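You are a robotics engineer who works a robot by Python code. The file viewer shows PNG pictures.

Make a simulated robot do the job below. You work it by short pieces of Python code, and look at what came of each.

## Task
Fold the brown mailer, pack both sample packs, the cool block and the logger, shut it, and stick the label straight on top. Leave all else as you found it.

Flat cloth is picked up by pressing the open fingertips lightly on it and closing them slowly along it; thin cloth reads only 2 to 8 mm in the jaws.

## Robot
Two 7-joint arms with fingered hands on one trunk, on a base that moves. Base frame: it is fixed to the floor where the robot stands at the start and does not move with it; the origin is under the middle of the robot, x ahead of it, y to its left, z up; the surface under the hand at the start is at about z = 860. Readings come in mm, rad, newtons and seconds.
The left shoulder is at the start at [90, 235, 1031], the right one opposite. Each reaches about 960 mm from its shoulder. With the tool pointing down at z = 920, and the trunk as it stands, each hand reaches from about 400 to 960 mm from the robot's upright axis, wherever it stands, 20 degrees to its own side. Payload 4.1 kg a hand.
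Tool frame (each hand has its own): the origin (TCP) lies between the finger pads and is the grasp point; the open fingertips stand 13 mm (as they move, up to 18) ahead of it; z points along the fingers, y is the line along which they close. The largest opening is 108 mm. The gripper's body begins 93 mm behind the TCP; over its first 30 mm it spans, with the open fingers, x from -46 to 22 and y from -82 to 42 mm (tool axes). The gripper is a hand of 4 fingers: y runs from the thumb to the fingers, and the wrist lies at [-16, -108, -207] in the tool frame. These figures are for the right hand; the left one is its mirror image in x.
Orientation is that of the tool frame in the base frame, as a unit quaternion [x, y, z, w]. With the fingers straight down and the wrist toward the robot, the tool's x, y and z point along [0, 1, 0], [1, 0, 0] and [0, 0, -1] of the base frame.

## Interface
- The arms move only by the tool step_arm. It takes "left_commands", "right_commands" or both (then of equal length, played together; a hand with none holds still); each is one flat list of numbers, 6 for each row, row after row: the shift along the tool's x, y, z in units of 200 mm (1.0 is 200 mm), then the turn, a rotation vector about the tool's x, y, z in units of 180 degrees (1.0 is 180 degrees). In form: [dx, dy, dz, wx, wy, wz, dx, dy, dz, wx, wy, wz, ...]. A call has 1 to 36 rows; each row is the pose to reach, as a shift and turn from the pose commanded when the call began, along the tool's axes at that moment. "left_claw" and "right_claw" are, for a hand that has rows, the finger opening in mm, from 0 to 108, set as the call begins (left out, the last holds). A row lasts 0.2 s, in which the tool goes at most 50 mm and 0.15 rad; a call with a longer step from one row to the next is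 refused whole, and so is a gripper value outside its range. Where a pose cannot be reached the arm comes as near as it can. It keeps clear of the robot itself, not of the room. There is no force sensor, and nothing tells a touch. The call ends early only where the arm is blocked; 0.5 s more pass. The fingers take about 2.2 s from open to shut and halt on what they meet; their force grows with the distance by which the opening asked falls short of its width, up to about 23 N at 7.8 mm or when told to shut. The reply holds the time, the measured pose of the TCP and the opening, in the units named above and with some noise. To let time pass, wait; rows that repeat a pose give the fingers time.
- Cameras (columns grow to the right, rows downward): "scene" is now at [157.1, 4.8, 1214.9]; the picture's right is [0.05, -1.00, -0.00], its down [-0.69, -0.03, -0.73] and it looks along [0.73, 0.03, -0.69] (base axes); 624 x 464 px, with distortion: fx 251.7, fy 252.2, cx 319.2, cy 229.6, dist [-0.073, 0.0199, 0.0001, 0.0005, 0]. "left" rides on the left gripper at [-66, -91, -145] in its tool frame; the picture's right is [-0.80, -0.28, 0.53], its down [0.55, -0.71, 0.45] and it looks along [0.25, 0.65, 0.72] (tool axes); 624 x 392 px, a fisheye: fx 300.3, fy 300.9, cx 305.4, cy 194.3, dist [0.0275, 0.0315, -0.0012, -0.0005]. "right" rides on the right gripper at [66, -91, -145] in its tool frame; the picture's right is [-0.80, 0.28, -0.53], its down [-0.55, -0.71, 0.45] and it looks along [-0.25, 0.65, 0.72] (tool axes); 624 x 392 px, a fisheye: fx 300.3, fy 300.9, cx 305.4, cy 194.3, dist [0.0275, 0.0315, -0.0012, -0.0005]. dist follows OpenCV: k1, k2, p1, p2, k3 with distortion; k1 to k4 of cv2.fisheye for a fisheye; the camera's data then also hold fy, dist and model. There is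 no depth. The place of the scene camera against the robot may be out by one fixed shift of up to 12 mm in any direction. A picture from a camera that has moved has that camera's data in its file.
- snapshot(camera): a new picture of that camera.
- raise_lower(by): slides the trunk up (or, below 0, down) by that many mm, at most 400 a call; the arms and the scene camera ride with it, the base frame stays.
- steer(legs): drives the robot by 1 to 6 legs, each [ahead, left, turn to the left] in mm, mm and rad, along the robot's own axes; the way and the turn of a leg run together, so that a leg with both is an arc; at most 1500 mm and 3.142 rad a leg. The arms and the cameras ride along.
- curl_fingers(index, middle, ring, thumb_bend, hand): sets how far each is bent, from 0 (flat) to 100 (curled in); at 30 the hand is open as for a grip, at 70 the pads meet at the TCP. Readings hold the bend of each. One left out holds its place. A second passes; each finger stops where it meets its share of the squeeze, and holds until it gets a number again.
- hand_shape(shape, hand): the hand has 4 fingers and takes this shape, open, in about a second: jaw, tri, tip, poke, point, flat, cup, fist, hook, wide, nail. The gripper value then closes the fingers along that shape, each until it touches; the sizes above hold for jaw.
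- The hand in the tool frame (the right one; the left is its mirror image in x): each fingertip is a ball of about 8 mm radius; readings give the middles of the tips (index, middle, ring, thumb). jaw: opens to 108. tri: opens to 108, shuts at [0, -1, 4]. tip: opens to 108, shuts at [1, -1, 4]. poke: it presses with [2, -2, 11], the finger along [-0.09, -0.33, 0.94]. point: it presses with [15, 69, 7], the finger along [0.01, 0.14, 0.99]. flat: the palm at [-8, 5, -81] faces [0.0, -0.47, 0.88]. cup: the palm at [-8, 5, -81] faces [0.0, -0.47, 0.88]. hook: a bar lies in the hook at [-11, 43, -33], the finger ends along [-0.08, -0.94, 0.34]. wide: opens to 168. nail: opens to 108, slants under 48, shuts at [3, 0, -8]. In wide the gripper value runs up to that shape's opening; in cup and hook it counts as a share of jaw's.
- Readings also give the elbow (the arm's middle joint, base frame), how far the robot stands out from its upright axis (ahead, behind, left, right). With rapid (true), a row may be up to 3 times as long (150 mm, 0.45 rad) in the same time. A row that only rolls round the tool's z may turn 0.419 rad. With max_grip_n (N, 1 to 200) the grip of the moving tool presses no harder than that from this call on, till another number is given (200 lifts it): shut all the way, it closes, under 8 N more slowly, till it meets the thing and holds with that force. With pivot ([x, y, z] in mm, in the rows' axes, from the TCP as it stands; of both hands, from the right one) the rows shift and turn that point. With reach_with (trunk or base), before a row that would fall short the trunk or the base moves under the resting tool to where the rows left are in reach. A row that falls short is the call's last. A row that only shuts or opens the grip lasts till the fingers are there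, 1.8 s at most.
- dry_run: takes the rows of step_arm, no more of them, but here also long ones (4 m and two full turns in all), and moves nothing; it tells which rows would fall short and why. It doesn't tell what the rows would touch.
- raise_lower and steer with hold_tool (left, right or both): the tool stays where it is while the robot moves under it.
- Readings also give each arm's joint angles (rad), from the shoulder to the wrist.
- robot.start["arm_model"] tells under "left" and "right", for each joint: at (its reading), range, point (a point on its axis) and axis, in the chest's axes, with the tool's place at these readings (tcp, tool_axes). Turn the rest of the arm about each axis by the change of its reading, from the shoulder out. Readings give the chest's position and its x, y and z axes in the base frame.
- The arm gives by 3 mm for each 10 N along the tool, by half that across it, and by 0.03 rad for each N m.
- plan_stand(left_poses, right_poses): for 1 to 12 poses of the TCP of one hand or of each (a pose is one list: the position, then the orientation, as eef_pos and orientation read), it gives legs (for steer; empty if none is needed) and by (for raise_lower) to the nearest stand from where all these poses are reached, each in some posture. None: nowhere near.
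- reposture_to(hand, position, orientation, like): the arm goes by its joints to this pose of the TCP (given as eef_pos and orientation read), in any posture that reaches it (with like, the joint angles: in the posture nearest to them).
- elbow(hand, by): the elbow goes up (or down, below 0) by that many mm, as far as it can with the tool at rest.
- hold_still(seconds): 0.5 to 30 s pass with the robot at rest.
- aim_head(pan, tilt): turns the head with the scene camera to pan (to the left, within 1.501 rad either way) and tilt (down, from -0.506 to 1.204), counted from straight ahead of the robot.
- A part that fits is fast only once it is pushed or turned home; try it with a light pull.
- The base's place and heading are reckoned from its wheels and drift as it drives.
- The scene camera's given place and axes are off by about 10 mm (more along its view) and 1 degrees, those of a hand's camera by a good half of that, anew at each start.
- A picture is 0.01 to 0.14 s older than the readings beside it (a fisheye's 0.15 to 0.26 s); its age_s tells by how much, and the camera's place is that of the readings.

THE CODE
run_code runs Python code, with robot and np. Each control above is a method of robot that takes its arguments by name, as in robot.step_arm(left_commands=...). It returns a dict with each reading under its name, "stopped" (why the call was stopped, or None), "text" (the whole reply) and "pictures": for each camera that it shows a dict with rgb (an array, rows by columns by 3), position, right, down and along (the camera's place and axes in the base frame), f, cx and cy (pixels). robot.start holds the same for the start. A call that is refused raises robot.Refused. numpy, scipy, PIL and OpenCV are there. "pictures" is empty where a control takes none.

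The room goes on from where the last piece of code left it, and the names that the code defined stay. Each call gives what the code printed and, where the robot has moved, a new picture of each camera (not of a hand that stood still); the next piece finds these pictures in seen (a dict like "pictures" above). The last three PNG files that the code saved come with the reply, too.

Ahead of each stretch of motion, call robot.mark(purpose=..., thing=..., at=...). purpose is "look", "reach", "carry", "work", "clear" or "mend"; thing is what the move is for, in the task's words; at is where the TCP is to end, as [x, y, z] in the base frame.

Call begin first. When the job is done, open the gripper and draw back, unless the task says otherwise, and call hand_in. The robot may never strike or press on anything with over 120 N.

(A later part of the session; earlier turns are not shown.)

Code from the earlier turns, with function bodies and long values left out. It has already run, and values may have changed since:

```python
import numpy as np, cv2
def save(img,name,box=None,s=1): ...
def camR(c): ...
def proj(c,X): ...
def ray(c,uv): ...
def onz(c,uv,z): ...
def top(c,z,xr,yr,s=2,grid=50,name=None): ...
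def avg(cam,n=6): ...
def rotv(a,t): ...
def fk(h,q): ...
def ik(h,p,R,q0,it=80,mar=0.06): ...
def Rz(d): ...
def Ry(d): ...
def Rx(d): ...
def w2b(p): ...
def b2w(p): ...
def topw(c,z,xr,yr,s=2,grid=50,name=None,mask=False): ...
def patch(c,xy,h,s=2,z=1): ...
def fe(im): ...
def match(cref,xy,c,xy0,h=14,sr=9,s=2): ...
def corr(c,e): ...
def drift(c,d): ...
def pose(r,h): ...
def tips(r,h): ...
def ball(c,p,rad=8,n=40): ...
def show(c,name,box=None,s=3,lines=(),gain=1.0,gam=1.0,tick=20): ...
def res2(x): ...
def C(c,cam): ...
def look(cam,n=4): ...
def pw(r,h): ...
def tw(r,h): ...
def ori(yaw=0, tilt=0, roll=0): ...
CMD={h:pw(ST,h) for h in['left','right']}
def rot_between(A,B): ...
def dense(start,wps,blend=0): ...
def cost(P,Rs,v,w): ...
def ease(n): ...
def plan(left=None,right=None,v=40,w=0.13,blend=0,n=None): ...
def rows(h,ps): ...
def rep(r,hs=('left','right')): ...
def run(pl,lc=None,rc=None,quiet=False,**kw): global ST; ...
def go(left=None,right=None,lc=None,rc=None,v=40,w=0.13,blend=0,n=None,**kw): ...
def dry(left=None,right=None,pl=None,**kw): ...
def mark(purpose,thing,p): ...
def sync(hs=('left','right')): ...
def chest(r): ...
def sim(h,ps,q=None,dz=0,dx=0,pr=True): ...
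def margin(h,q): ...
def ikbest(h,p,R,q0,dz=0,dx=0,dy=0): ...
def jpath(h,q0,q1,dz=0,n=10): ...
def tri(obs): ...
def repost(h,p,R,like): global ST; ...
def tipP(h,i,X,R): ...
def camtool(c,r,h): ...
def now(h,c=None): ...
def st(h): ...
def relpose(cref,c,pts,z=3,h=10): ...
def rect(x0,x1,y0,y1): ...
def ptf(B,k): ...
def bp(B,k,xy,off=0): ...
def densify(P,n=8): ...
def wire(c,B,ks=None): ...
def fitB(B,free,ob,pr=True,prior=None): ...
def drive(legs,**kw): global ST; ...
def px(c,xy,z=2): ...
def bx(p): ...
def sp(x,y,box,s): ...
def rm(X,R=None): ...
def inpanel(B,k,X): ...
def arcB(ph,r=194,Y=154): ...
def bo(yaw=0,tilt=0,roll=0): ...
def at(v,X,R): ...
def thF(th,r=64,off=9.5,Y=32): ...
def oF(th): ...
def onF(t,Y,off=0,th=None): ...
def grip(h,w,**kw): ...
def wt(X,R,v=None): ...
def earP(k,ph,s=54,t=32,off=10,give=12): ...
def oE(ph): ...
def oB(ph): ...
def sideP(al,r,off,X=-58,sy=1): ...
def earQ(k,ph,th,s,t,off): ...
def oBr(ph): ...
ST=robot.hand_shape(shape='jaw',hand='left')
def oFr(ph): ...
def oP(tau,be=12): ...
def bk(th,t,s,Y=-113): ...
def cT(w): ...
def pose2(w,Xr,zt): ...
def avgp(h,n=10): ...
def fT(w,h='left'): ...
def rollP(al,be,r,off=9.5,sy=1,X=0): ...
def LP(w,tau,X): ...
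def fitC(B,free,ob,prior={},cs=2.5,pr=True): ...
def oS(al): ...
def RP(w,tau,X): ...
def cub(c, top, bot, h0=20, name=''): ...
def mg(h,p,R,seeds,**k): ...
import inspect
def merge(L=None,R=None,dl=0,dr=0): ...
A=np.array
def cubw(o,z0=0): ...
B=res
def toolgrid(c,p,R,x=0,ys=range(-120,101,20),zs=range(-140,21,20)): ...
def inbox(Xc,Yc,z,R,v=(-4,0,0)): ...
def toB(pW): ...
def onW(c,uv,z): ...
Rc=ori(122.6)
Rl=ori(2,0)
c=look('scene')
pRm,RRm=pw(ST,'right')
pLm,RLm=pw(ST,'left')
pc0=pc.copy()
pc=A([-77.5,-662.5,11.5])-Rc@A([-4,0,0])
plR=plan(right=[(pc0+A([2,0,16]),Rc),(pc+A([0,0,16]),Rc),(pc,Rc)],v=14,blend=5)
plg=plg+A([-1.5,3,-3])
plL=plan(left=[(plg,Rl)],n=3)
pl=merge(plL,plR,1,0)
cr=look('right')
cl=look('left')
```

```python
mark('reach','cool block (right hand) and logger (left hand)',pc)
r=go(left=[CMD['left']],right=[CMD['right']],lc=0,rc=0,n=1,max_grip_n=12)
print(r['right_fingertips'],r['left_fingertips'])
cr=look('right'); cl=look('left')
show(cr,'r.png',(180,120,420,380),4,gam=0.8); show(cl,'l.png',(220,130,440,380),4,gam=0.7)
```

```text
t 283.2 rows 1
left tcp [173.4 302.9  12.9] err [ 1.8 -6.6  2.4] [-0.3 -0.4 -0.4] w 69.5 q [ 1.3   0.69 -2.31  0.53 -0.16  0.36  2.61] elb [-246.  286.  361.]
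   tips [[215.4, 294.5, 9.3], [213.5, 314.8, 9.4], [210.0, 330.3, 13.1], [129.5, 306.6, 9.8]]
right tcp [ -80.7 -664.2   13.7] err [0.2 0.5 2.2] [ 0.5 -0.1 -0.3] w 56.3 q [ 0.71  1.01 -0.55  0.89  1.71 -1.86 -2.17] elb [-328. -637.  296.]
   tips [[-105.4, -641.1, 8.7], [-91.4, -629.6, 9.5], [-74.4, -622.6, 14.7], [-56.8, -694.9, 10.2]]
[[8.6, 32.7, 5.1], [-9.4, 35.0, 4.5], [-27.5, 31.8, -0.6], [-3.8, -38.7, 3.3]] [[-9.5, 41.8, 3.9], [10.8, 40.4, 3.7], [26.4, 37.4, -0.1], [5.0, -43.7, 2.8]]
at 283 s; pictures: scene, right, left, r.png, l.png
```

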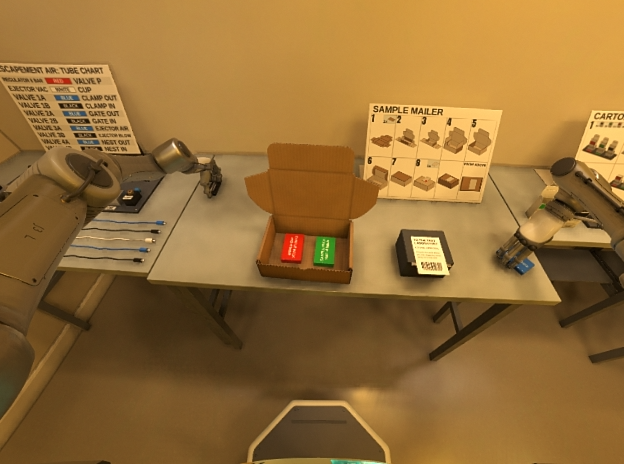

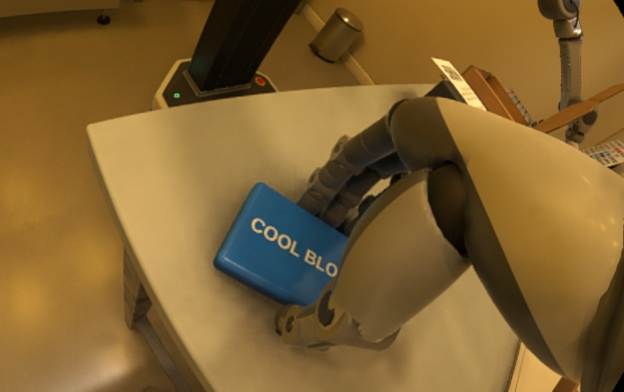

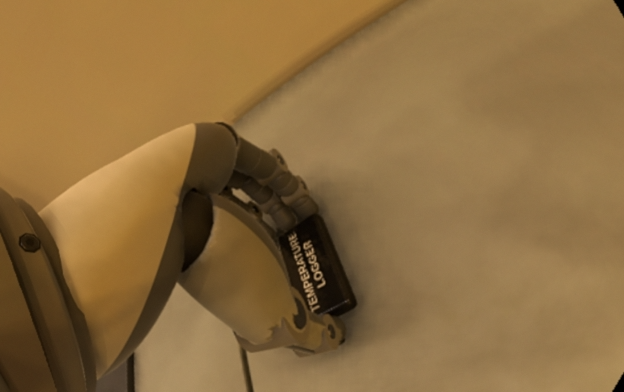

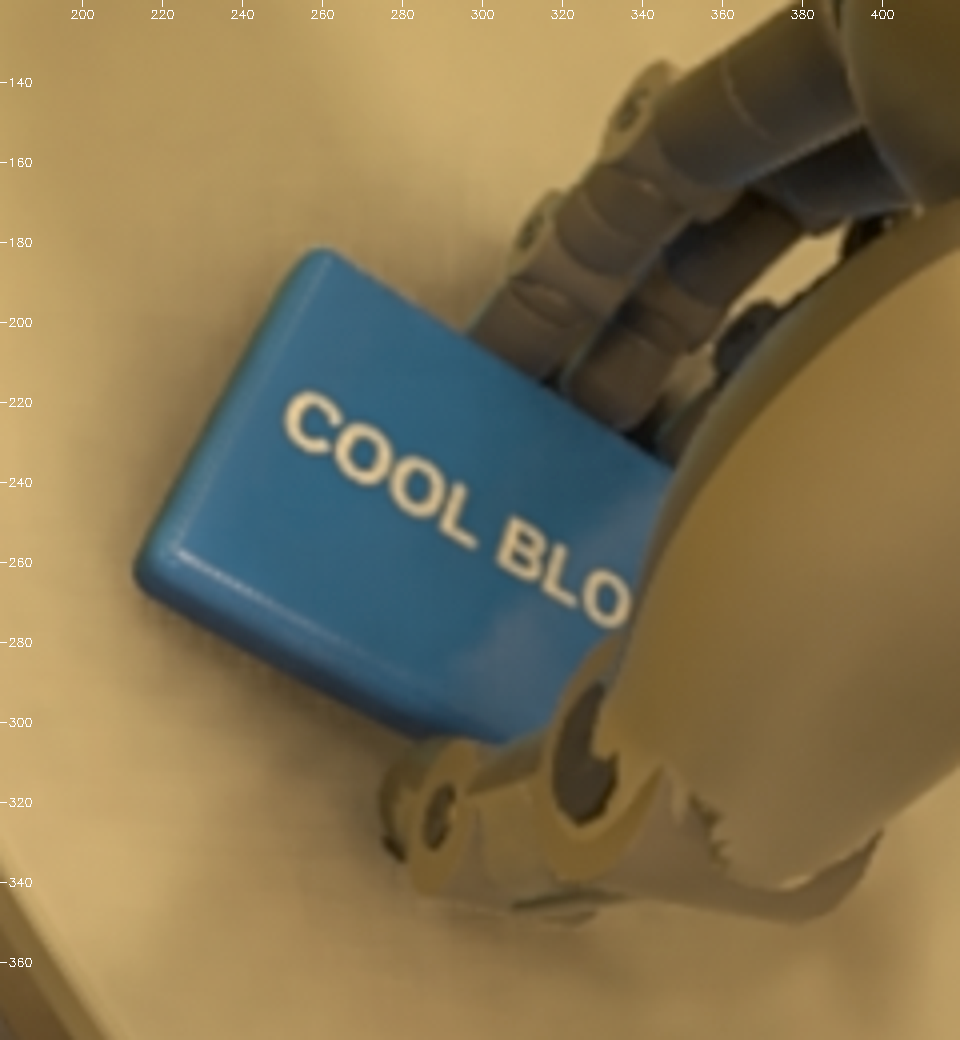

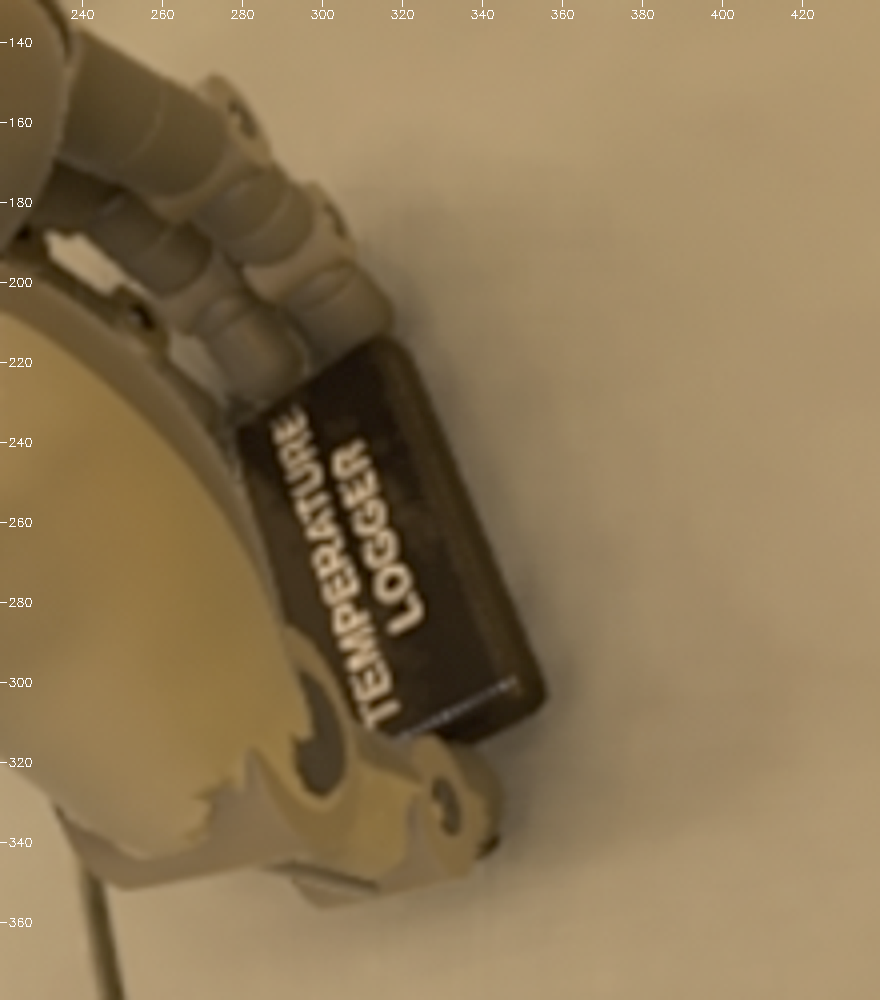

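```python
Rp=bo(0); pp=inbox(10,0,33,Rp); print(pp)
wp=[(pc+A([0,0,50]),Rc),(A([-90,-580,115.]),ori(100)),(A([-112,-300,135.]),ori(38)),(pp+A([-14,-45,100]),ori(4)),(pp+A([-3,0,70]),Rp),(pp+A([0,0,22]),Rp),(pp,Rp)]
plR=plan(right=wp,v=42,w=0.14,blend=25)
plL=plan(left=[(plg+A([-5,-2,50]),Rl),(A([40,265,110.]),bo(0)),(A([-100,215,135.]),bo(0))],v=26,blend=25)
pl=merge(plL,plR,1,1)
for a,b in zip(pl['left'],pl['right']): print(a[0].round(),b[0].round(),np.degrees(np.arctan2(b[1][1,1],b[1][0,1])).round())
dry(pl=pl)
p1={h:pl[h][:4] for h in pl}; p2={h:pl[h][4:] for h in pl}
mark('carry','cool block (right hand) and logger (left hand)',pp)
r=run(p1)
```

```text
[-85.5  -61.63  33.  ]
[172. 310.  10.] [ -81. -665.   12.] 123.0
[171. 309.  19.] [ -81. -665.   26.] 123.0
[169. 308.  39.] [ -81. -660.   57.] 123.0
[158. 305.  61.] [ -84. -636.   80.] 115.0
[136. 297.  72.] [ -87. -606.   99.] 107.0
[114. 290.  81.] [ -90. -575.  114.] 99.0
[ 91. 282.  90.] [ -93. -539.  118.] 91.0
[ 68. 274.  99.] [ -96. -503.  121.] 83.0
[ 45. 267. 107.] [ -99. -467.  123.] 75.0
[ 21. 258. 113.] [-102. -431.  126.] 67.0
[ -2. 250. 118.] [-105. -394.  128.] 59.0
[-26. 241. 122.] [-107. -358.  131.] 51.0
[-50. 233. 126.] [-110. -322.  133.] 43.0
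[-74. 224. 130.] [-111. -284.  135.] 35.0
[-92. 218. 134.] [-108. -242.  134.] 28.0
[-100.  215.  135.] [-106. -200.  134.] 20.0
[-100.  215.  135.] [-103. -158.  134.] 13.0
[-100.  215.  135.] [-100. -117.  132.] 6.0
[-100.  215.  135.] [-93. -79. 115.] 0.0
[-100.  215.  135.] [-87. -62.  79.] -2.0
[-100.  215.  135.] [-86. -62.  48.] -2.0
[-100.  215.  135.] [-85. -62.  33.] -2.0
22 every row is in reach
left fingertips at the last pose, as now bent (base frame): [[484.0, 516.0, 991.0], [481.0, 535.0, 991.0], [475.0, 551.0, 995.0], [398.0, 518.0, 992.0]]
right fingertips at the last pose, as now bent (base frame): [[540.0, 266.0, 891.0], [544.0, 247.0, 891.0], [544.0, 229.0, 895.0], [470.0, 243.0, 892.0]]
t 285.3 rows 4
left tcp [158.6 300.7  61.6] err [ 0.7 -3.9  0.7] [-0.3 -0.1 -0.2] w 64.3 q [ 1.47  0.81 -2.38  0.8  -0.25  0.29  2.72] elb [-254.  309.  433.]
   tips [[198.5, 293.4, 57.7], [197.5, 310.8, 57.5], [191.4, 328.3, 61.4], [116.8, 303.3, 58.2]]
right tcp [ -84.7 -637.3   79.7] err [-0.7 -1.4  0.1] [ 0.5  0.1 -0.3] w 51.4 q [ 0.67  1.19 -0.56  1.2   1.93 -1.77 -1.85] elb [-369. -675.  335.]
   tips [[-105.4, -612.8, 75.1], [-88.6, -604.8, 76.4], [-72.9, -597.0, 80.6], [-65.1, -670.7, 76.9]]
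at 285 s; pictures: scene, right, left
```

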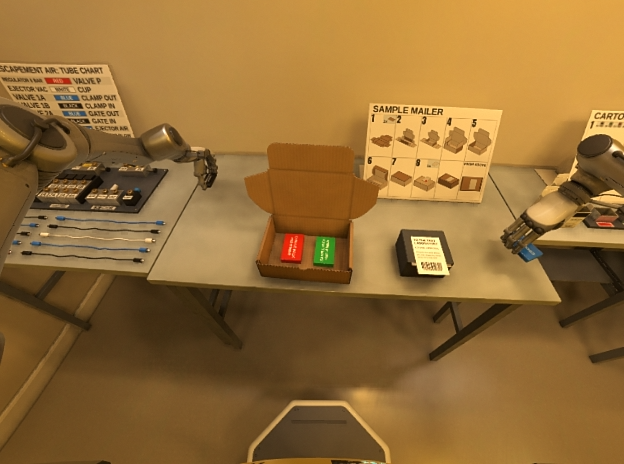

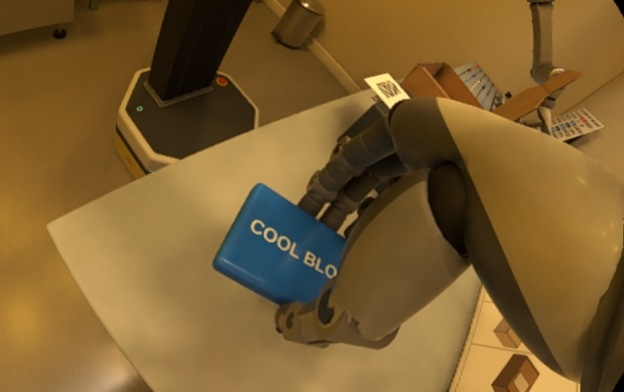

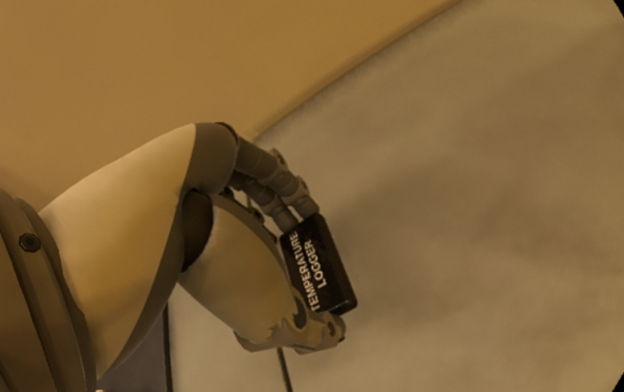

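```python
r=run(p2)
c=look('scene'); cr=look('right')
show(c,'s.png',(235,135,385,295),6,gam=0.7,tick=10); show(cr,'r.png',None,2,gam=0.8)
```

```text
t 287.7 rows 18
left tcp [ 48.1 265.1 105.9] err [148.1  50.1 -29.1] [-0.8  0.2 -0.7] w 64.5 q [ 1.78  1.02 -2.58  1.42 -0.53  0.03  2.95] elb [-297.  346.  552.]
   tips [[87.3, 254.7, 101.9], [86.8, 273.4, 100.6], [83.0, 290.0, 105.3], [6.6, 270.8, 102.7]]
right tcp [-103.7 -432.   126.3] err [ -18.2 -370.3   93.3] [ 0.6 -0.5 68.8] w 51.1 q [ 0.46  1.35 -0.54  2.09  1.64 -0.96 -0.44] elb [-433. -710.  355.]
   tips [[-99.5, -400.1, 121.9], [-82.3, -407.2, 123.0], [-65.9, -413.7, 127.2], [-114.6, -467.5, 122.6]]
at 288 s; pictures: scene, right, left, s.png, r.png
```

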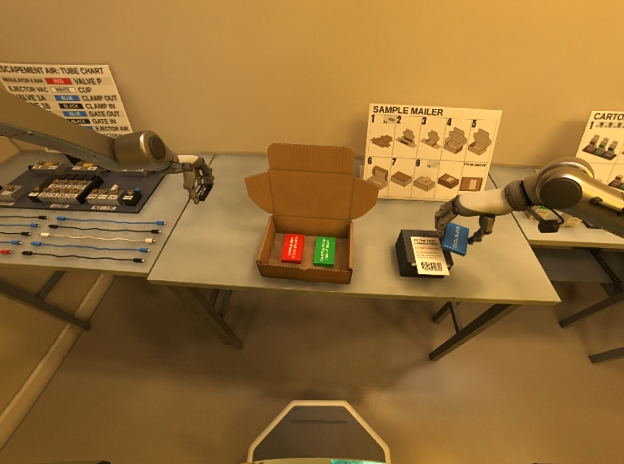

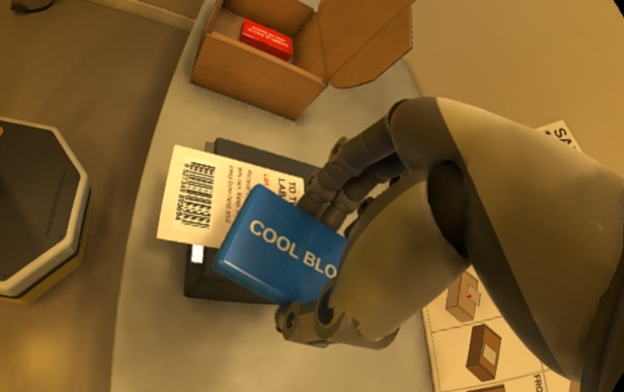

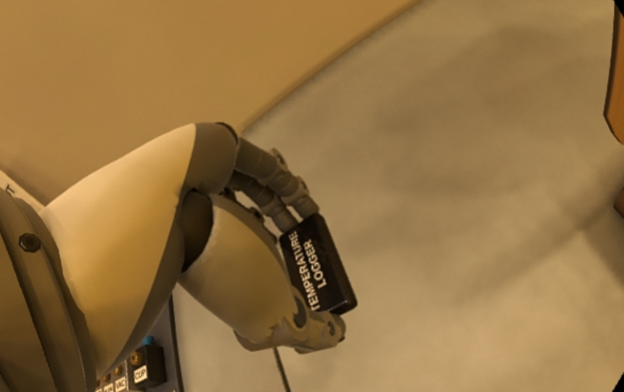

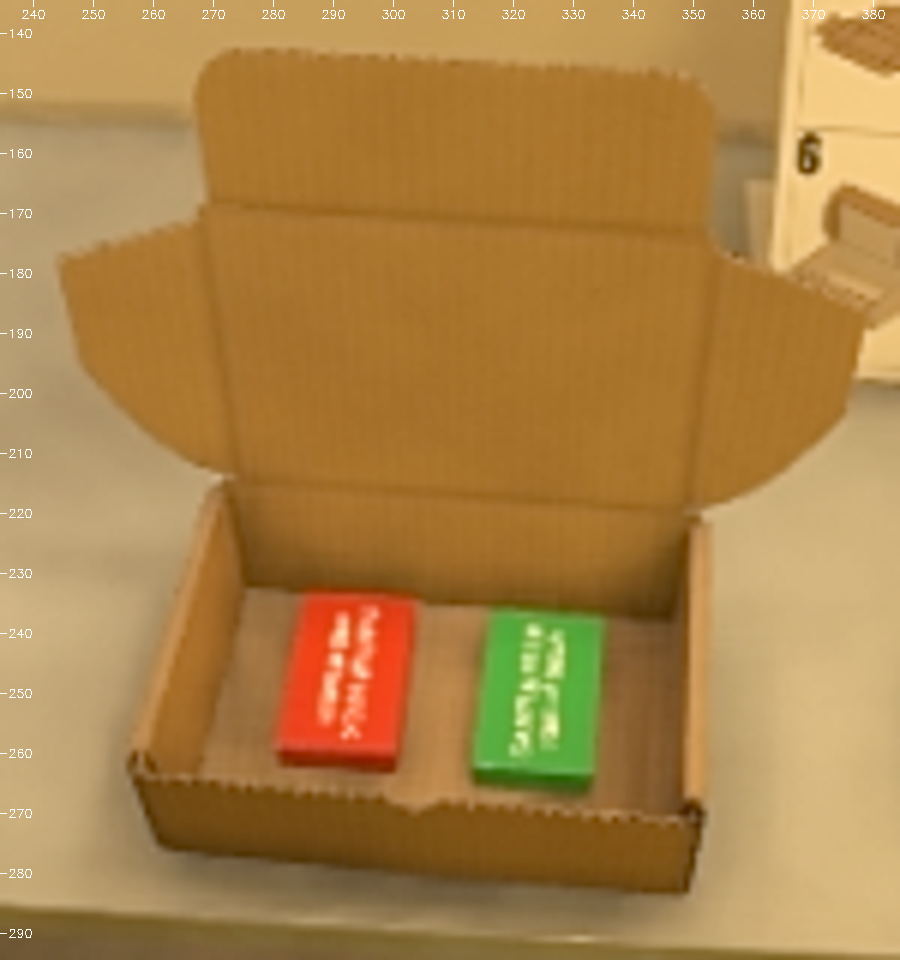

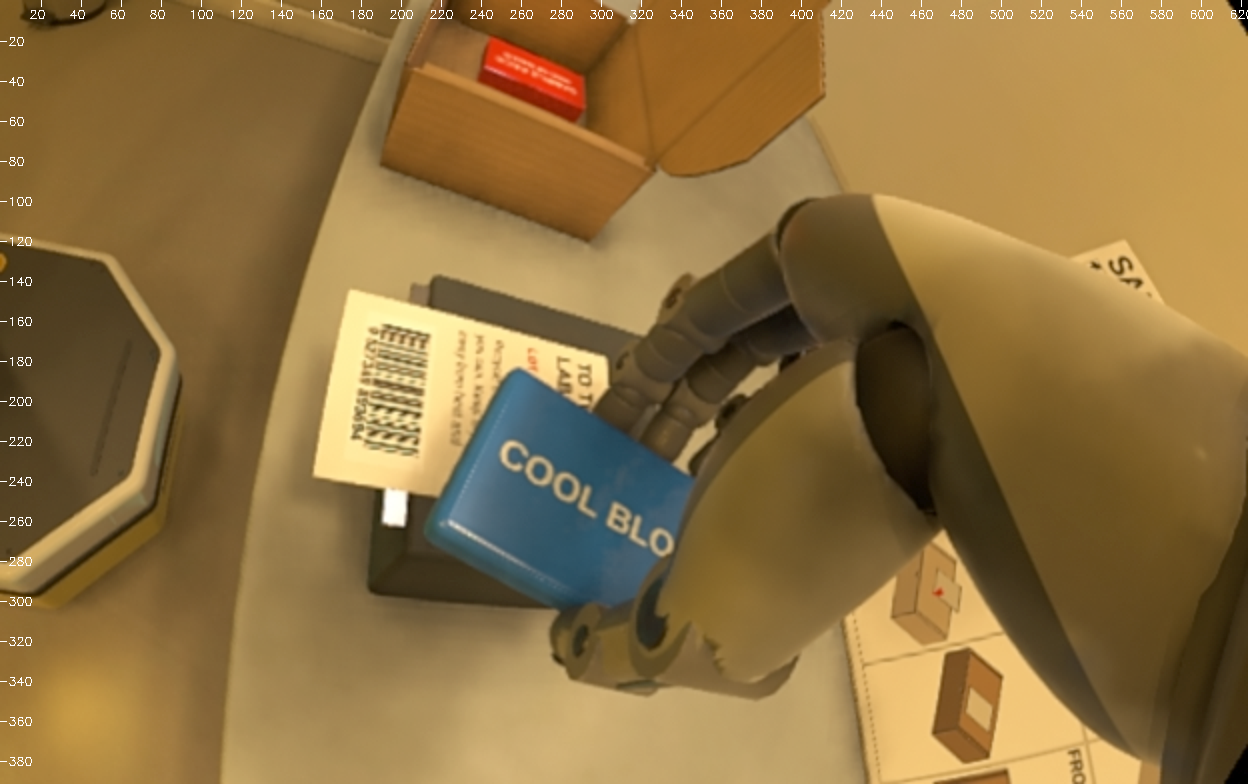

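```python
print(r['stopped']); print(r['text'][:900])
cLab=look('right',8); sLab=look('scene',8)
print(robot.start['arm_model']['left']['range'])
show(cLab,'r.png',(140,120,340,310),6,tick=10)
```

```text
None
time: 287.7
left_eef_pos: [578.8, 596.8, 965.9]
left_orientation: [0.658, 0.753, -0.006, 0.004]
left_gripper_width: 64.5
left_shape: jaw
left_bend: [47.0, 46.0, 51.0, 45.0]
left_fingertips: [[-8.4, 39.6, 4.0], [10.3, 38.3, 5.0], [26.6, 33.6, 0.1], [3.8, -41.7, 3.3]]
left_joint angles: [1.777, 1.023, -2.578, 1.421, -0.527, 0.031, 2.95]
left_elbow: [224.8, 614.2, 1412.1]
left hand out of reach, approached as far as the arm can: row 6 (row 6: joint 3, 7 at its end (1 is at the shoulder); short by 28.0 mm and 0.017 rad)
right_eef_pos: [555.9, -116.2, 986.3]
right_orientation: [0.112, 0.994, 0.006, -0.001]
right_gripper_width: 51.1
right_shape: jaw
right_bend: [52.0, 52.0, 52.0, 52.0]
right_fingertips: [[8.7, 30.9, 4.8], [-9.9, 31.2, 3.6], [-27.5, 31.8, -0.6], [-4.1, -37.0, 3.3]]
right_joint angles: [0.463, 1.353, -0.541, 2.087, 1.644, -0.963, -0.44]
right_elbow: [282.5, -449.0, 1215.1]
left 
[[-1.15192, 2.96706], [-0.40143, 2.56563], [-2.56563, 2.56563], [0.03491, 2.51327], [-2.86234, 2.86234], [-2.00713, 2.00713], [-3.00197, 3.00197]]
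at 288 s; pictures: r.png
```

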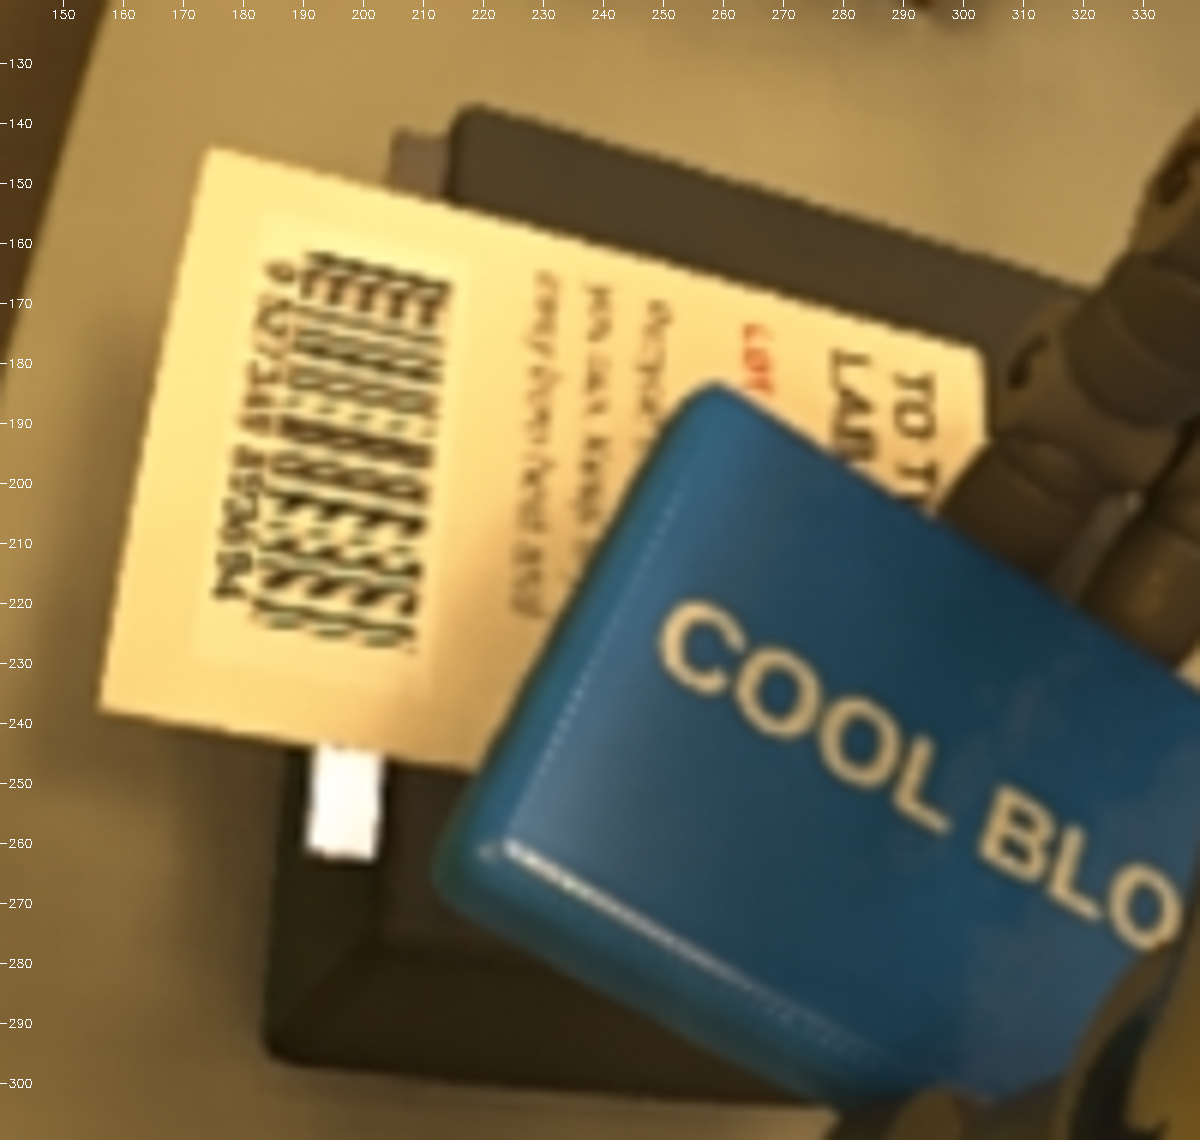

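```python
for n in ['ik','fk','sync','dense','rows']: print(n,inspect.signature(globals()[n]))
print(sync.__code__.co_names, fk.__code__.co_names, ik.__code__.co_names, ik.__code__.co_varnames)
CMD['right']=pl['right'][9]
sync(('left',)); print(CMD)
def fkW(h,q):
    cp,cR=chest(ST); o=fk(h,q); return cp+cR@o[0], cR@o[1], o
qL=A(ST['left_joint angles']); qR=A(ST['right_joint angles'])
o=fkW('left',qL); print(o[0],len(o[2]),[np.shape(x) for x in o[2]])
for seed in [(0.47,0.66,-0.55,1.72,0.4,-1.24,0.74),(0.47,0.66,0.55,1.72,-0.4,-1.24,-0.74),(0.47,0.66,-0.55,1.72,-0.4,-1.24,-0.74),(0.47,0.66,-0.55,1.72,-0.4,1.24,-0.74),(1.2,1.2,-1.5,1.5,0.4,-0.6,1.5)]:
    print(seed,ikbest('left',CMD['left'][0],CMD['left'][1],A(seed)))
print(robot.start['arm_model']['left'])
```

```text
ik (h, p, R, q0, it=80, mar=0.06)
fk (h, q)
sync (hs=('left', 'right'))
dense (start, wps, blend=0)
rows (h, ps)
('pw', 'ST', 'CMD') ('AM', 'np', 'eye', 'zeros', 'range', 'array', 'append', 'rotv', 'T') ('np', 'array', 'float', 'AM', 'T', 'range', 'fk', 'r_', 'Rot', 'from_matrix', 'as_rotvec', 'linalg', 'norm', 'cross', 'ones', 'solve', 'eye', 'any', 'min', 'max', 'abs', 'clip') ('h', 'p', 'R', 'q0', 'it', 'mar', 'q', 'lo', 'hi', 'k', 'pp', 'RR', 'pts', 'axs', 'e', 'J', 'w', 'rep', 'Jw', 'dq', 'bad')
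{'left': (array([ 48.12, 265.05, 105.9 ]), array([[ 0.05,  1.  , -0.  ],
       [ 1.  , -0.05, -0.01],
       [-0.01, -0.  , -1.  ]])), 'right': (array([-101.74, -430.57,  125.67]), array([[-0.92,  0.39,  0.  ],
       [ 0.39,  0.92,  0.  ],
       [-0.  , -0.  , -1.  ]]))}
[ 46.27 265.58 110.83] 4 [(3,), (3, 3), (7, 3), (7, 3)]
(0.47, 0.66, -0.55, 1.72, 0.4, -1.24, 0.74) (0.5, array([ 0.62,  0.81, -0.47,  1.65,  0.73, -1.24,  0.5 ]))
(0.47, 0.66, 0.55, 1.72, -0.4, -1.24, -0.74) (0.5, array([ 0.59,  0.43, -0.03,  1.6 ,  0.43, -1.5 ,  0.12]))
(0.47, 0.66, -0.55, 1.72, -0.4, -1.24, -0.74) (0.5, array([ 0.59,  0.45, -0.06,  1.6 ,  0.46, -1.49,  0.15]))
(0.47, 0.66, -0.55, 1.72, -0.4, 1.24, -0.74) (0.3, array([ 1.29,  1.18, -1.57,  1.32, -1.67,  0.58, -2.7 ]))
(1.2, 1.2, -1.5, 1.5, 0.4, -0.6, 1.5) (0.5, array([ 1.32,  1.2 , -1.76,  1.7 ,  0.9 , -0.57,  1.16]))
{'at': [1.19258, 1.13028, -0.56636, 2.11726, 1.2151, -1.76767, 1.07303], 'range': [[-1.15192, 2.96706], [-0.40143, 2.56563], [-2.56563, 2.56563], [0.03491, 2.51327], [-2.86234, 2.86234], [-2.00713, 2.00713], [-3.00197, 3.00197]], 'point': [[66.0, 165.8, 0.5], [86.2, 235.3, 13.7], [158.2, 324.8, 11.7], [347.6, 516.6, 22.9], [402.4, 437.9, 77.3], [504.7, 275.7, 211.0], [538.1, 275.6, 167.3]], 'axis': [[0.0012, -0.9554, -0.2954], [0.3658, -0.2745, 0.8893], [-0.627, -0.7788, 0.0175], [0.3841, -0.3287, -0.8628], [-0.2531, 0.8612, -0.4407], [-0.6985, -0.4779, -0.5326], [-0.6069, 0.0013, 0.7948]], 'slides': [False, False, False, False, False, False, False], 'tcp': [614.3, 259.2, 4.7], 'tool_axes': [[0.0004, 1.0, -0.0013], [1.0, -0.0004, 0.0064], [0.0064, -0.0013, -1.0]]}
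at 288 s; pictures: none, as the robot has not moved
```

```python
def lidf(g,B_=None):
    Bq=B if B_ is None else B_
    H=np.ravel(bp(Bq,'B',(154,0))); D=Rz(Bq['a']); gr=np.radians(g)
    return H, D@A([-np.cos(gr),0,np.sin(gr)]), D@A([-np.sin(gr),0,-np.cos(gr)]), D@A([0,1.,0])
print(lidf(96))
def wingpose(h,g,w,psi,phi,u=108,d=38,back=0,v=(0,0,3.5)):
    s=1 if h=='left' else -1
    H,eu,ni,ey=lidf(g)
    ed=lambda a: s*np.cos(np.radians(a))*ey+np.sin(np.radians(a))*ni
    no=lambda a: s*np.sin(np.radians(a))*ey-np.cos(np.radians(a))*ni
    P=H+u*eu+s*107*ey+d*ed(w)
    y=no(psi); z=-(np.sin(np.radians(phi))*ed(psi)+np.cos(np.radians(phi))*eu); R=np.c_[np.cross(y,z),y,z]
    return P-R@A(v)-back*z,R
def tuckpose(g,t,psi,d=45,Y=0,back=0,v=(0,0,3.5)):
    H,eu,ni,ey=lidf(g)
    ed=lambda a: np.cos(np.radians(a))*eu+np.sin(np.radians(a))*ni
    no=lambda a: np.sin(np.radians(a))*eu-np.cos(np.radians(a))*ni
    P=H+149*eu+Y*ey+d*ed(t)
    y=no(psi); z=-ed(psi); R=np.c_[np.cross(y,z),y,z]
    return P-R@A(v)-back*z,R
def chain(h,wps,q,label=''):
    save=CMD[h]; out=[]
    cur=wps[0]
    for w_ in wps[1:]:
        CMD[h]=cur; ps=plan(**{h:[w_]},v=30,w=0.1)[h]; q,worst=sim(h,ps,q,pr=False); cur=w_
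        o=fkW(h,q); cp,cR=chest(ST); el=cp+cR@o[2][2][3]; wr=cp+cR@o[2][2][5]
        print(label,w_[0].round(),q.round(2),'err',round(float(worst),1),'elb',el.round(),'wr',wr.round())
    CMD[h]=save; return q
def wingseq(h): return [wingpose(h,95,0,10,55,back=70),wingpose(h,95,0,10,55),wingpose(h,93,45,50,55),wingpose(h,88,93,64,55),wingpose(h,66,93,64,53),wingpose(h,45,93,64,50),wingpose(h,45,93,64,50,back=70)]
for yaw in (0,-70):
  for q0 in [(0.62,0.81,-0.47,1.65,0.73,-1.24,0.5),(1.32,1.2,-1.76,1.7,0.9,-0.57,1.16)]:
    print('LEFT',yaw,q0)
    Rq=bo(yaw)
    chain('left',[CMD['left'],(A([-100,150,140.]),bo(yaw*0.7)),(bx((5,0,45)),Rq),(bx((-10,20,130)),Rq),(bx((-10,230,200)),bo(0,0,-30))]+wingseq('left')+[(bx((-50,190,230)),bo(-60,30,-20)),(bx((9,20,175)),bo(-90)),(bx((-45,10,90)),bo(-90))],A(q0))
```

```text
(array([-15.39, -68.19,  78.73]), array([ 0.1 , -0.  ,  0.99]), array([-0.99,  0.04,  0.1 ]), array([0.04, 1.  , 0.  ]))
LEFT 0 (0.62, 0.81, -0.47, 1.65, 0.73, -1.24, 0.5)
 [-100.  150.  140.] [ 0.45  0.81 -0.52  2.28  0.53 -1.61  0.87] err 0.2 elb [-430.  378.  193.] wr [-208.  170.  347.]
 [-91. -65.  45.] [ 0.58  0.36 -0.94  1.98  0.13 -1.64  1.08] err 0.2 elb [-368.  220.  128.] wr [-198.  -45.  252.]
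 [-105.  -45.  130.] [ 0.65  0.39 -0.83  2.17  0.24 -1.86  1.05] err 0.0 elb [-344.  227.  150.] wr [-213.  -25.  337.]
 [-97. 165. 200.] [ 0.34  0.71 -0.02  2.22  1.02 -1.49  0.78] err 0.0 elb [-461.  366.  162.] wr [-201.  286.  371.]
 [ -5. 136. 229.] [ 0.46  0.54  0.04  1.96  1.05 -1.37  0.96] err 0.2 elb [-407.  309.  147.] wr [-127.  298.  346.]
 [ -1.  79. 188.] [ 0.43  0.43 -0.07  1.96  0.91 -1.3   0.98] err 0.0 elb [-411.  272.  122.] wr [-123.  241.  305.]
 [-34.  68. 190.] [ 0.28  0.12 -0.28  2.2  -0.14 -1.43  1.5 ] err 0.3 elb [-463.  154.   64.] wr [-233.  108.  306.]
 [-56.  40. 187.] [ 0.19 -0.05 -0.44  2.15 -0.6  -1.37  1.69] err 0.0 elb [-500.   88.   52.] wr [-268.   28.  285.]
 [-93.  41. 163.] [-0.12 -0.01 -0.48  2.06 -1.01 -0.75  2.12] err 0.1 elb [-619.  100.   39.] wr [-326.   29.  182.]
 [-118.   42.  128.] [-0.11  0.34 -0.64  1.84 -1.52 -0.88  2.94] err 31.4 elb [-625.  228.   55.] wr [-354.   39.   80.]
 [-183.   68.  126.] [-0.25  0.45 -0.66  1.99 -1.54 -0.93  2.94] err 34.8 elb [-683.  260.   75.] wr [-417.   62.   90.]
 [-139.  126.  230.] [ 0.41  0.87 -0.17  1.61 -1.1   1.3   2.31] err 60.6 elb [-449.  404.  211.] wr [-151.  333.  340.]
 [-86. -46. 175.] [ 0.95  0.64 -0.68  1.49 -1.58  1.42  2.3 ] err 0.2 elb [-279.  293.  276.] wr [-66.  62. 382.]
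 [-140.  -54.   90.] [ 0.77  0.64 -0.74  1.63 -1.68  1.31  2.32] err 0.3 elb [-322.  307.  224.] wr [-120.   54.  297.]
LEFT 0 (1.32, 1.2, -1.76, 1.7, 0.9, -0.57, 1.16)
 [-100.  150.  140.] [ 1.28  1.32 -1.69  2.31  0.54 -1.    1.59] err 0.2 elb [-380.  441.  462.] wr [-208.  170.  347.]
 [-91. -65.  45.] [ 1.23  0.68 -1.71  2.06  0.45 -1.32  1.85] err 0.1 elb [-244.  278.  348.] wr [-198.  -45.  252.]
 [-105.  -45.  130.] [ 1.34  0.81 -1.63  2.25  0.59 -1.39  1.83] err 0.0 elb [-249.  307.  407.] wr [-213.  -25.  337.]
 [-97. 165. 200.] [ 1.18  1.56 -1.55  2.24  0.88 -0.39  1.48] err 0.3 elb [-462.  476.  487.] wr [-201.  286.  371.]
 [ -5. 136. 229.] [ 1.14  1.39 -1.45  1.99  1.06 -0.17  1.69] err 0.3 elb [-412.  459.  451.] wr [-127.  298.  346.]
 [ -1.  79. 188.] [ 0.92  1.22 -1.23  1.96  0.76 -0.31  1.86] err 0.0 elb [-390.  443.  373.] wr [-123.  241.  305.]
 [-34.  68. 190.] [ 0.6   0.9  -0.96  2.25  0.01 -1.34  2.48] err 0.3 elb [-401.  392.  234.] wr [-233.  108.  306.]
 [-56.  40. 187.] [ 0.6   0.69 -1.06  2.24 -0.27 -1.7   2.59] err 0.0 elb [-380.  328.  182.] wr [-268.   29.  285.]
 [-93.  41. 163.] [ 0.44  0.71 -1.21  2.1  -0.83 -1.53  2.87] err 0.0 elb [-438.  342.  153.] wr [-326.   29.  182.]
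 [-118.   42.  128.] [-0.21  0.18 -0.46  1.84 -1.67 -0.66  2.94] err 51.9 elb [-660.  169.   46.] wr [-356.   42.   78.]
 [-183.   68.  126.] [-0.37  0.25 -0.46  1.99 -1.68 -0.66  2.94] err 54.3 elb [-725.  187.   65.] wr [-419.   63.   90.]
 [-139.  126.  230.] [ 0.41  0.88 -0.18  1.61 -1.09  1.3   2.31] err 64.6 elb [-450.  405.  213.] wr [-151.  333.  340.]
 [-86. -46. 175.] [ 0.95  0.64 -0.68  1.49 -1.57  1.42  2.3 ] err 0.2 elb [-279.  293.  277.] wr [-66.  62. 382.]
 [-140.  -54.   90.] [ 0.77  0.64 -0.74  1.63 -1.68  1.3   2.32] err 0.3 elb [-321.  308.  225.] wr [-120.   54.  297.]
LEFT -70 (0.62, 0.81, -0.47, 1.65, 0.73, -1.24, 0.5)
 [-100.  150.  140.] [ 0.51  0.99 -0.45  2.14  1.23 -1.25 -0.03] err 0.3 elb [-434.  424.  254.] wr [-156.  244.  347.]
 [-91. -65.  45.] [ 0.69  0.56 -0.82  1.92  1.04 -1.22 -0.18] err 0.1 elb [-341.  287.  186.] wr [-109.   43.  252.]
 [-105.  -45.  130.] [ 0.75  0.65 -0.72  2.08  1.16 -1.34 -0.08] err 0.0 elb [-328.  313.  222.] wr [-123.   63.  337.]
 [-97. 165. 200.] [ 0.33  0.9  -0.15  2.23  1.07 -1.3   0.88] err 0.2 elb [-475.  413.  208.] wr [-201.  286.  371.]
 [ -5. 136. 229.] [ 0.45  0.71 -0.1   1.97  1.13 -1.19  1.05] err 0.1 elb [-421.  359.  179.] wr [-127.  298.  346.]
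 [ -1.  79. 188.] [ 0.44  0.6  -0.21  1.97  0.97 -1.14  1.09] err 0.0 elb [-418.  323.  150.] wr [-123.  241.  305.]
 [-34.  68. 190.] [ 0.3   0.27 -0.38  2.21 -0.11 -1.43  1.68] err 0.3 elb [-458.  209.   76.] wr [-233.  108.  306.]
 [-56.  40. 187.] [ 0.24  0.11 -0.53  2.16 -0.56 -1.46  1.86] err 0.0 elb [-483.  144.   56.] wr [-268.   28.  285.]
 [-93.  41. 163.] [-0.05  0.17 -0.59  2.06 -1.01 -0.91  2.29] err 0.1 elb [-595.  166.   41.] wr [-326.   29.  182.]
 [-118.   42.  128.] [-0.11  0.34 -0.64  1.84 -1.52 -0.88  2.94] err 31.4 elb [-625.  228.   55.] wr [-354.   39.   80.]
 [-183.   68.  126.] [-0.25  0.45 -0.66  1.99 -1.54 -0.93  2.94] err 34.8 elb [-683.  260.   75.] wr [-417.   62.   90.]
 [-139.  126.  230.] [ 0.41  0.87 -0.17  1.61 -1.1   1.3   2.31] err 60.6 elb [-449.  404.  211.] wr [-151.  333.  340.]
 [-86. -46. 175.] [ 0.95  0.64 -0.68  1.49 -1.58  1.42  2.3 ] err 0.2 elb [-279.  293.  276.] wr [-66.  62. 382.]
 [-140.  -54.   90.] [ 0.77  0.64 -0.74  1.63 -1.68  1.31  2.32] err 0.3 elb [-322.  307.  224.] wr [-120.   54.  297.]
LEFT -70 (1.32, 1.2, -1.76, 1.7, 0.9, -0.57, 1.16)
 [-100.  150.  140.] [ 1.61  1.35 -2.04  2.16  1.22 -0.3   0.36] err 0.2 elb [-379.  428.  532.] wr [-156.  244.  347.]
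 [-91. -65.  45.] [ 1.46  0.8  -1.92  1.93  1.03 -0.3   0.44] err 0.2 elb [-242.  298.  439.] wr [-109.   43.  252.]
 [-105.  -45.  130.] [ 1.67  0.93 -1.98  2.09  1.21 -0.3   0.39] err 0.1 elb [-263.  316.  523.] wr [-123.   63.  337.]
 [-97. 165. 200.] [ 1.18  1.56 -1.55  2.24  0.88 -0.39  1.48] err 0.2 elb [-462.  476.  487.] wr [-201.  286.  371.]
 [ -5. 136. 229.] [ 1.13  1.39 -1.45  1.99  1.06 -0.17  1.69] err 0.2 elb [-412.  460.  451.] wr [-127.  298.  346.]
 [ -1.  79. 188.] [ 0.92  1.22 -1.23  1.96  0.76 -0.31  1.86] err 0.0 elb [-391.  443.  373.] wr [-123.  241.  305.]
 [-34.  68. 190.] [ 0.6   0.9  -0.95  2.25  0.01 -1.34  2.48] err 0.3 elb [-401.  392.  234.] wr [-233.  108.  306.]
 [-56.  40. 187.] [ 0.6   0.68 -1.06  2.24 -0.27 -1.7   2.59] err 0.0 elb [-380.  328.  181.] wr [-268.   29.  285.]
 [-93.  41. 163.] [ 0.44  0.71 -1.21  2.1  -0.83 -1.53  2.87] err 0.0 elb [-438.  342.  153.] wr [-326.   29.  182.]
 [-118.   42.  128.] [-0.21  0.18 -0.46  1.84 -1.67 -0.66  2.94] err 51.9 elb [-660.  169.   46.] wr [-356.   42.   78.]
 [-183.   68.  126.] [-0.37  0.25 -0.46  1.99 -1.68 -0.66  2.94] err 54.3 elb [-725.  187.   65.] wr [-419.   63.   90.]
 [-139.  126.  230.] [ 0.41  0.88 -0.18  1.61 -1.09  1.3   2.31] err 64.6 elb [-450.  405.  213.] wr [-151.  333.  340.]
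 [-86. -46. 175.] [ 0.95  0.64 -0.68  1.49 -1.57  1.42  2.3 ] err 0.2 elb [-279.  293.  277.] wr [-66.  62. 382.]
 [-140.  -54.   90.] [ 0.77  0.64 -0.74  1.63 -1.68  1.3   2.32] err 0.3 elb [-321.  308.  225.] wr [-120.   54.  297.]
at 288 s; pictures: none, as the robot has not moved
```

```python
pW=A([-100,190,150.]); 
_,qT=ikbest('left',pW,bo(0),A((0.45,0.7,-0.35,2.28,0.5,-1.65,0.75))); print(qT)
for f in np.linspace(0,1,9):
    o=fkW('left',qL+(qT-qL)*f); cp,cR=chest(ST); print(round(f,2),o[0].round(),o[1][:,2].round(2),(cp+cR@o[2][2][3]).round())
def wingseq(h): return [wingpose(h,95,0,10,58,back=70),wingpose(h,95,0,10,58),wingpose(h,93,45,50,58),wingpose(h,88,93,64,56),wingpose(h,66,93,64,46),wingpose(h,45,93,64,35),wingpose(h,45,93,64,35,back=70)]
print('LEFT')
chain('left',[(pW,bo(0)),(bx((5,0,140)),bo(0)),(bx((5,0,45)),bo(0)),(bx((-10,20,130)),bo(0)),(bx((-10,230,200)),bo(0,0,-30))]+wingseq('left'),qT)
print('RIGHT')
chain('right',[CMD['right'],(A([-112,-300,135.]),ori(38)),(bx((0,0,130)),bo(0)),(pp,bo(0)),(bx((-10,0,130)),bo(0)),(bx((0,-30,330)),bo(0)),tuckpose(95,0,10,back=50),tuckpose(95,0,10),tuckpose(93,45,60),tuckpose(92,105,88),tuckpose(92,105,80,back=60),(bx((-40,-230,250)),bo(0,30,30))]+wingseq('right')+[(bx((-70,-150,240)),bo(-20,10,20)),(bx((-26,0,175)),bo(0,-17)),(bx((-45,0,121)),bo(0,24)),(bx((-100,0,90)),bo(0,0))],qR)
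```

```text
[ 0.39  0.75 -0.33  2.26  0.57 -1.65  0.7 ]
0.0 [ 46. 266. 111.] [-0.   -0.02 -1.  ] [-294.  346.  552.]
0.12 [ 60. 141.  95.] [ 0.13 -0.15 -0.98] [-280.  347.  500.]
0.25 [ 64.  52. 104.] [ 0.25 -0.25 -0.93] [-275.  349.  446.]
0.38 [ 63.   3. 126.] [ 0.34 -0.29 -0.89] [-280.  351.  392.]
0.5 [ 56.  -7. 147.] [ 0.38 -0.27 -0.89] [-295.  354.  340.]
0.62 [ 40.  16. 160.] [ 0.36 -0.21 -0.91] [-320.  358.  291.]
0.75 [ 11.  61. 163.] [ 0.28 -0.14 -0.95] [-353.  362.  245.]
0.88 [-35. 122. 159.] [ 0.15 -0.07 -0.99] [-396.  366.  205.]
1.0 [-100.  190.  150.] [-0.  0. -1.] [-447.  369.  172.]
LEFT
 [-91. -65. 140.] [ 0.68  0.31 -0.8   2.1   0.22 -1.88  1.01] err 0.1 elb [-333.  196.  150.] wr [-198.  -45.  347.]
 [-91. -65.  45.] [ 0.55  0.33 -0.91  1.98  0.1  -1.65  1.03] err 0.3 elb [-376.  211.  120.] wr [-198.  -45.  252.]
 [-105.  -45.  130.] [ 0.63  0.35 -0.8   2.16  0.21 -1.87  1.  ] err 0.0 elb [-350.  216.  141.] wr [-213.  -25.  337.]
 [-97. 165. 200.] [ 0.34  0.65  0.02  2.22  0.99 -1.56  0.74] err 0.0 elb [-455.  348.  149.] wr [-201.  286.  371.]
 [ -6. 138. 226.] [ 0.45  0.46  0.11  1.95  1.05 -1.4   0.91] err 0.1 elb [-407.  286.  132.] wr [-130.  305.  334.]
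 [ -1.  79. 188.] [ 0.42  0.36  0.01  1.95  0.91 -1.33  0.93] err 0.0 elb [-413.  248.  110.] wr [-125.  246.  296.]
 [-34.  68. 190.] [ 0.25  0.01 -0.21  2.2  -0.16 -1.37  1.41] err 0.3 elb [-475.  116.   58.] wr [-238.  111.  297.]
 [-56.  40. 187.] [ 0.15 -0.17 -0.36  2.14 -0.63 -1.28  1.58] err 0.0 elb [-514.   44.   55.] wr [-270.   29.  282.]
 [-93.  41. 163.] [-0.12 -0.13 -0.45  2.1  -0.9  -0.84  1.83] err 0.1 elb [-612.   55.   43.] wr [-323.   22.  206.]
 [-118.   42.  129.] [-0.3  -0.18 -0.32  1.92 -1.59 -0.41  2.5 ] err 0.1 elb [-674.   32.   55.] wr [-350.   11.  125.]
 [-183.   62.  144.] [-0.48 -0.13 -0.36  2.09 -1.57 -0.38  2.49] err 0.0 elb [-740.   40.   71.] wr [-415.   31.  140.]
RIGHT
 [-112. -300.  135.] [ 0.55  1.07 -0.72  2.35  0.82 -1.21  0.62] err 0.0 elb [-375. -657.  274.] wr [-187. -379.  342.]
 [-96. -65. 130.] [ 0.86  0.29 -1.05  2.    0.28 -1.94  1.43] err 0.3 elb [-256. -381.  194.] wr [-205.  -77.  337.]
 [-85. -62.  33.] [ 0.77  0.3  -1.16  1.83  0.18 -1.71  1.46] err 0.2 elb [-282. -393.  165.] wr [-194.  -74.  240.]
 [-106.  -65.  130.] [ 0.88  0.31 -1.08  2.04  0.31 -1.95  1.49] err 0.2 elb [-251. -386.  201.] wr [-214.  -77.  337.]
 [-97. -95. 330.] [ 1.43  0.62 -1.04  2.2   1.02 -1.95  1.76] err 0.2 elb [-178. -433.  434.] wr [-206. -107.  537.]
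 [ -3. -69. 325.] [ 1.47  0.56 -1.13  1.91  0.85 -1.76  1.6 ] err 0.0 elb [-173. -409.  436.] wr [-130.  -80.  522.]
 [  1. -69. 275.] [ 1.4   0.55 -1.19  1.9   0.77 -1.71  1.62] err 0.0 elb [-175. -412.  407.] wr [-125.  -80.  472.]
 [-41. -67. 263.] [ 1.22  0.45 -1.63  1.99 -0.42 -1.95  1.81] err 0.1 elb [-193. -399.  315.] wr [-274.  -75.  285.]
 [-57. -67. 218.] [ 1.03  0.35 -1.75  1.59 -1.05 -1.95  1.89] err 0.1 elb [-228. -385.  235.] wr [-272.  -75.  124.]
 [-116.  -65.  231.] [ 0.93  0.33 -1.65  1.82 -1.1  -1.95  1.65] err 0.0 elb [-250. -390.  203.] wr [-341.  -72.  168.]
 [-144. -294.  250.] [ 1.72  1.45 -2.51  2.45 -0.75 -1.01  2.84] err 22.9 elb [-361. -668.  548.] wr [-319. -411.  339.]
 [ -21. -275.  226.] [ 1.12  1.39 -1.58  2.07 -0.14 -0.31  2.94] err 5.5 elb [-354. -682.  443.] wr [-157. -432.  334.]
 [ -12. -216.  188.] [ 1.1   1.21 -1.59  2.02 -0.16 -0.44  2.94] err 0.0 elb [-309. -649.  404.] wr [-147. -374.  296.]
 [ -44. -203.  190.] [ 0.91  0.85 -1.4   2.29 -0.06 -1.69  2.94] err 0.0 elb [-271. -568.  286.] wr [-250. -231.  297.]
 [ -64. -173.  187.] [ 0.58  0.36 -1.05  2.11 -0.51 -1.94  2.51] err 0.1 elb [-337. -436.  125.] wr [-276. -147.  282.]
 [-101. -171.  163.] [ 0.51  0.4  -1.25  2.03 -0.82 -1.91  2.64] err 0.0 elb [-362. -454.  112.] wr [-328. -136.  206.]
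 [-126. -170.  129.] [ 0.47  0.39 -1.37  1.85 -1.05 -1.92  2.79] err 0.0 elb [-381. -453.  101.] wr [-355. -122.  125.]
 [-192. -185.  144.] [ 0.33  0.39 -1.38  2.   -1.23 -1.95  2.67] err 0.3 elb [-432. -464.   79.] wr [-421. -137.  140.]
 [-171. -213.  240.] [ 0.33 -0.34 -0.42  2.45 -0.68 -1.95  0.5 ] err 9.8 elb [-452. -205.   91.] wr [-331. -236.  401.]
 [-122.  -64.  175.] [ 0.55 -0.34 -0.41  1.79 -0.34 -1.95  0.55] err 63.6 elb [-392. -192.  124.] wr [-171.  -88.  354.]
 [-141.  -64.  121.] [ 0.21 -0.13 -0.9   1.98 -0.8  -1.54  0.82] err 55.9 elb [-483. -279.   57.] wr [-324.  -73.  266.]
 [-196.  -62.   90.] [ 0.19 -0.29 -0.79  2.   -0.61 -1.85  0.64] err 0.0 elb [-499. -224.   70.] wr [-304.  -74.  297.]
at 288 s; pictures: none, as the robot has not moved
```

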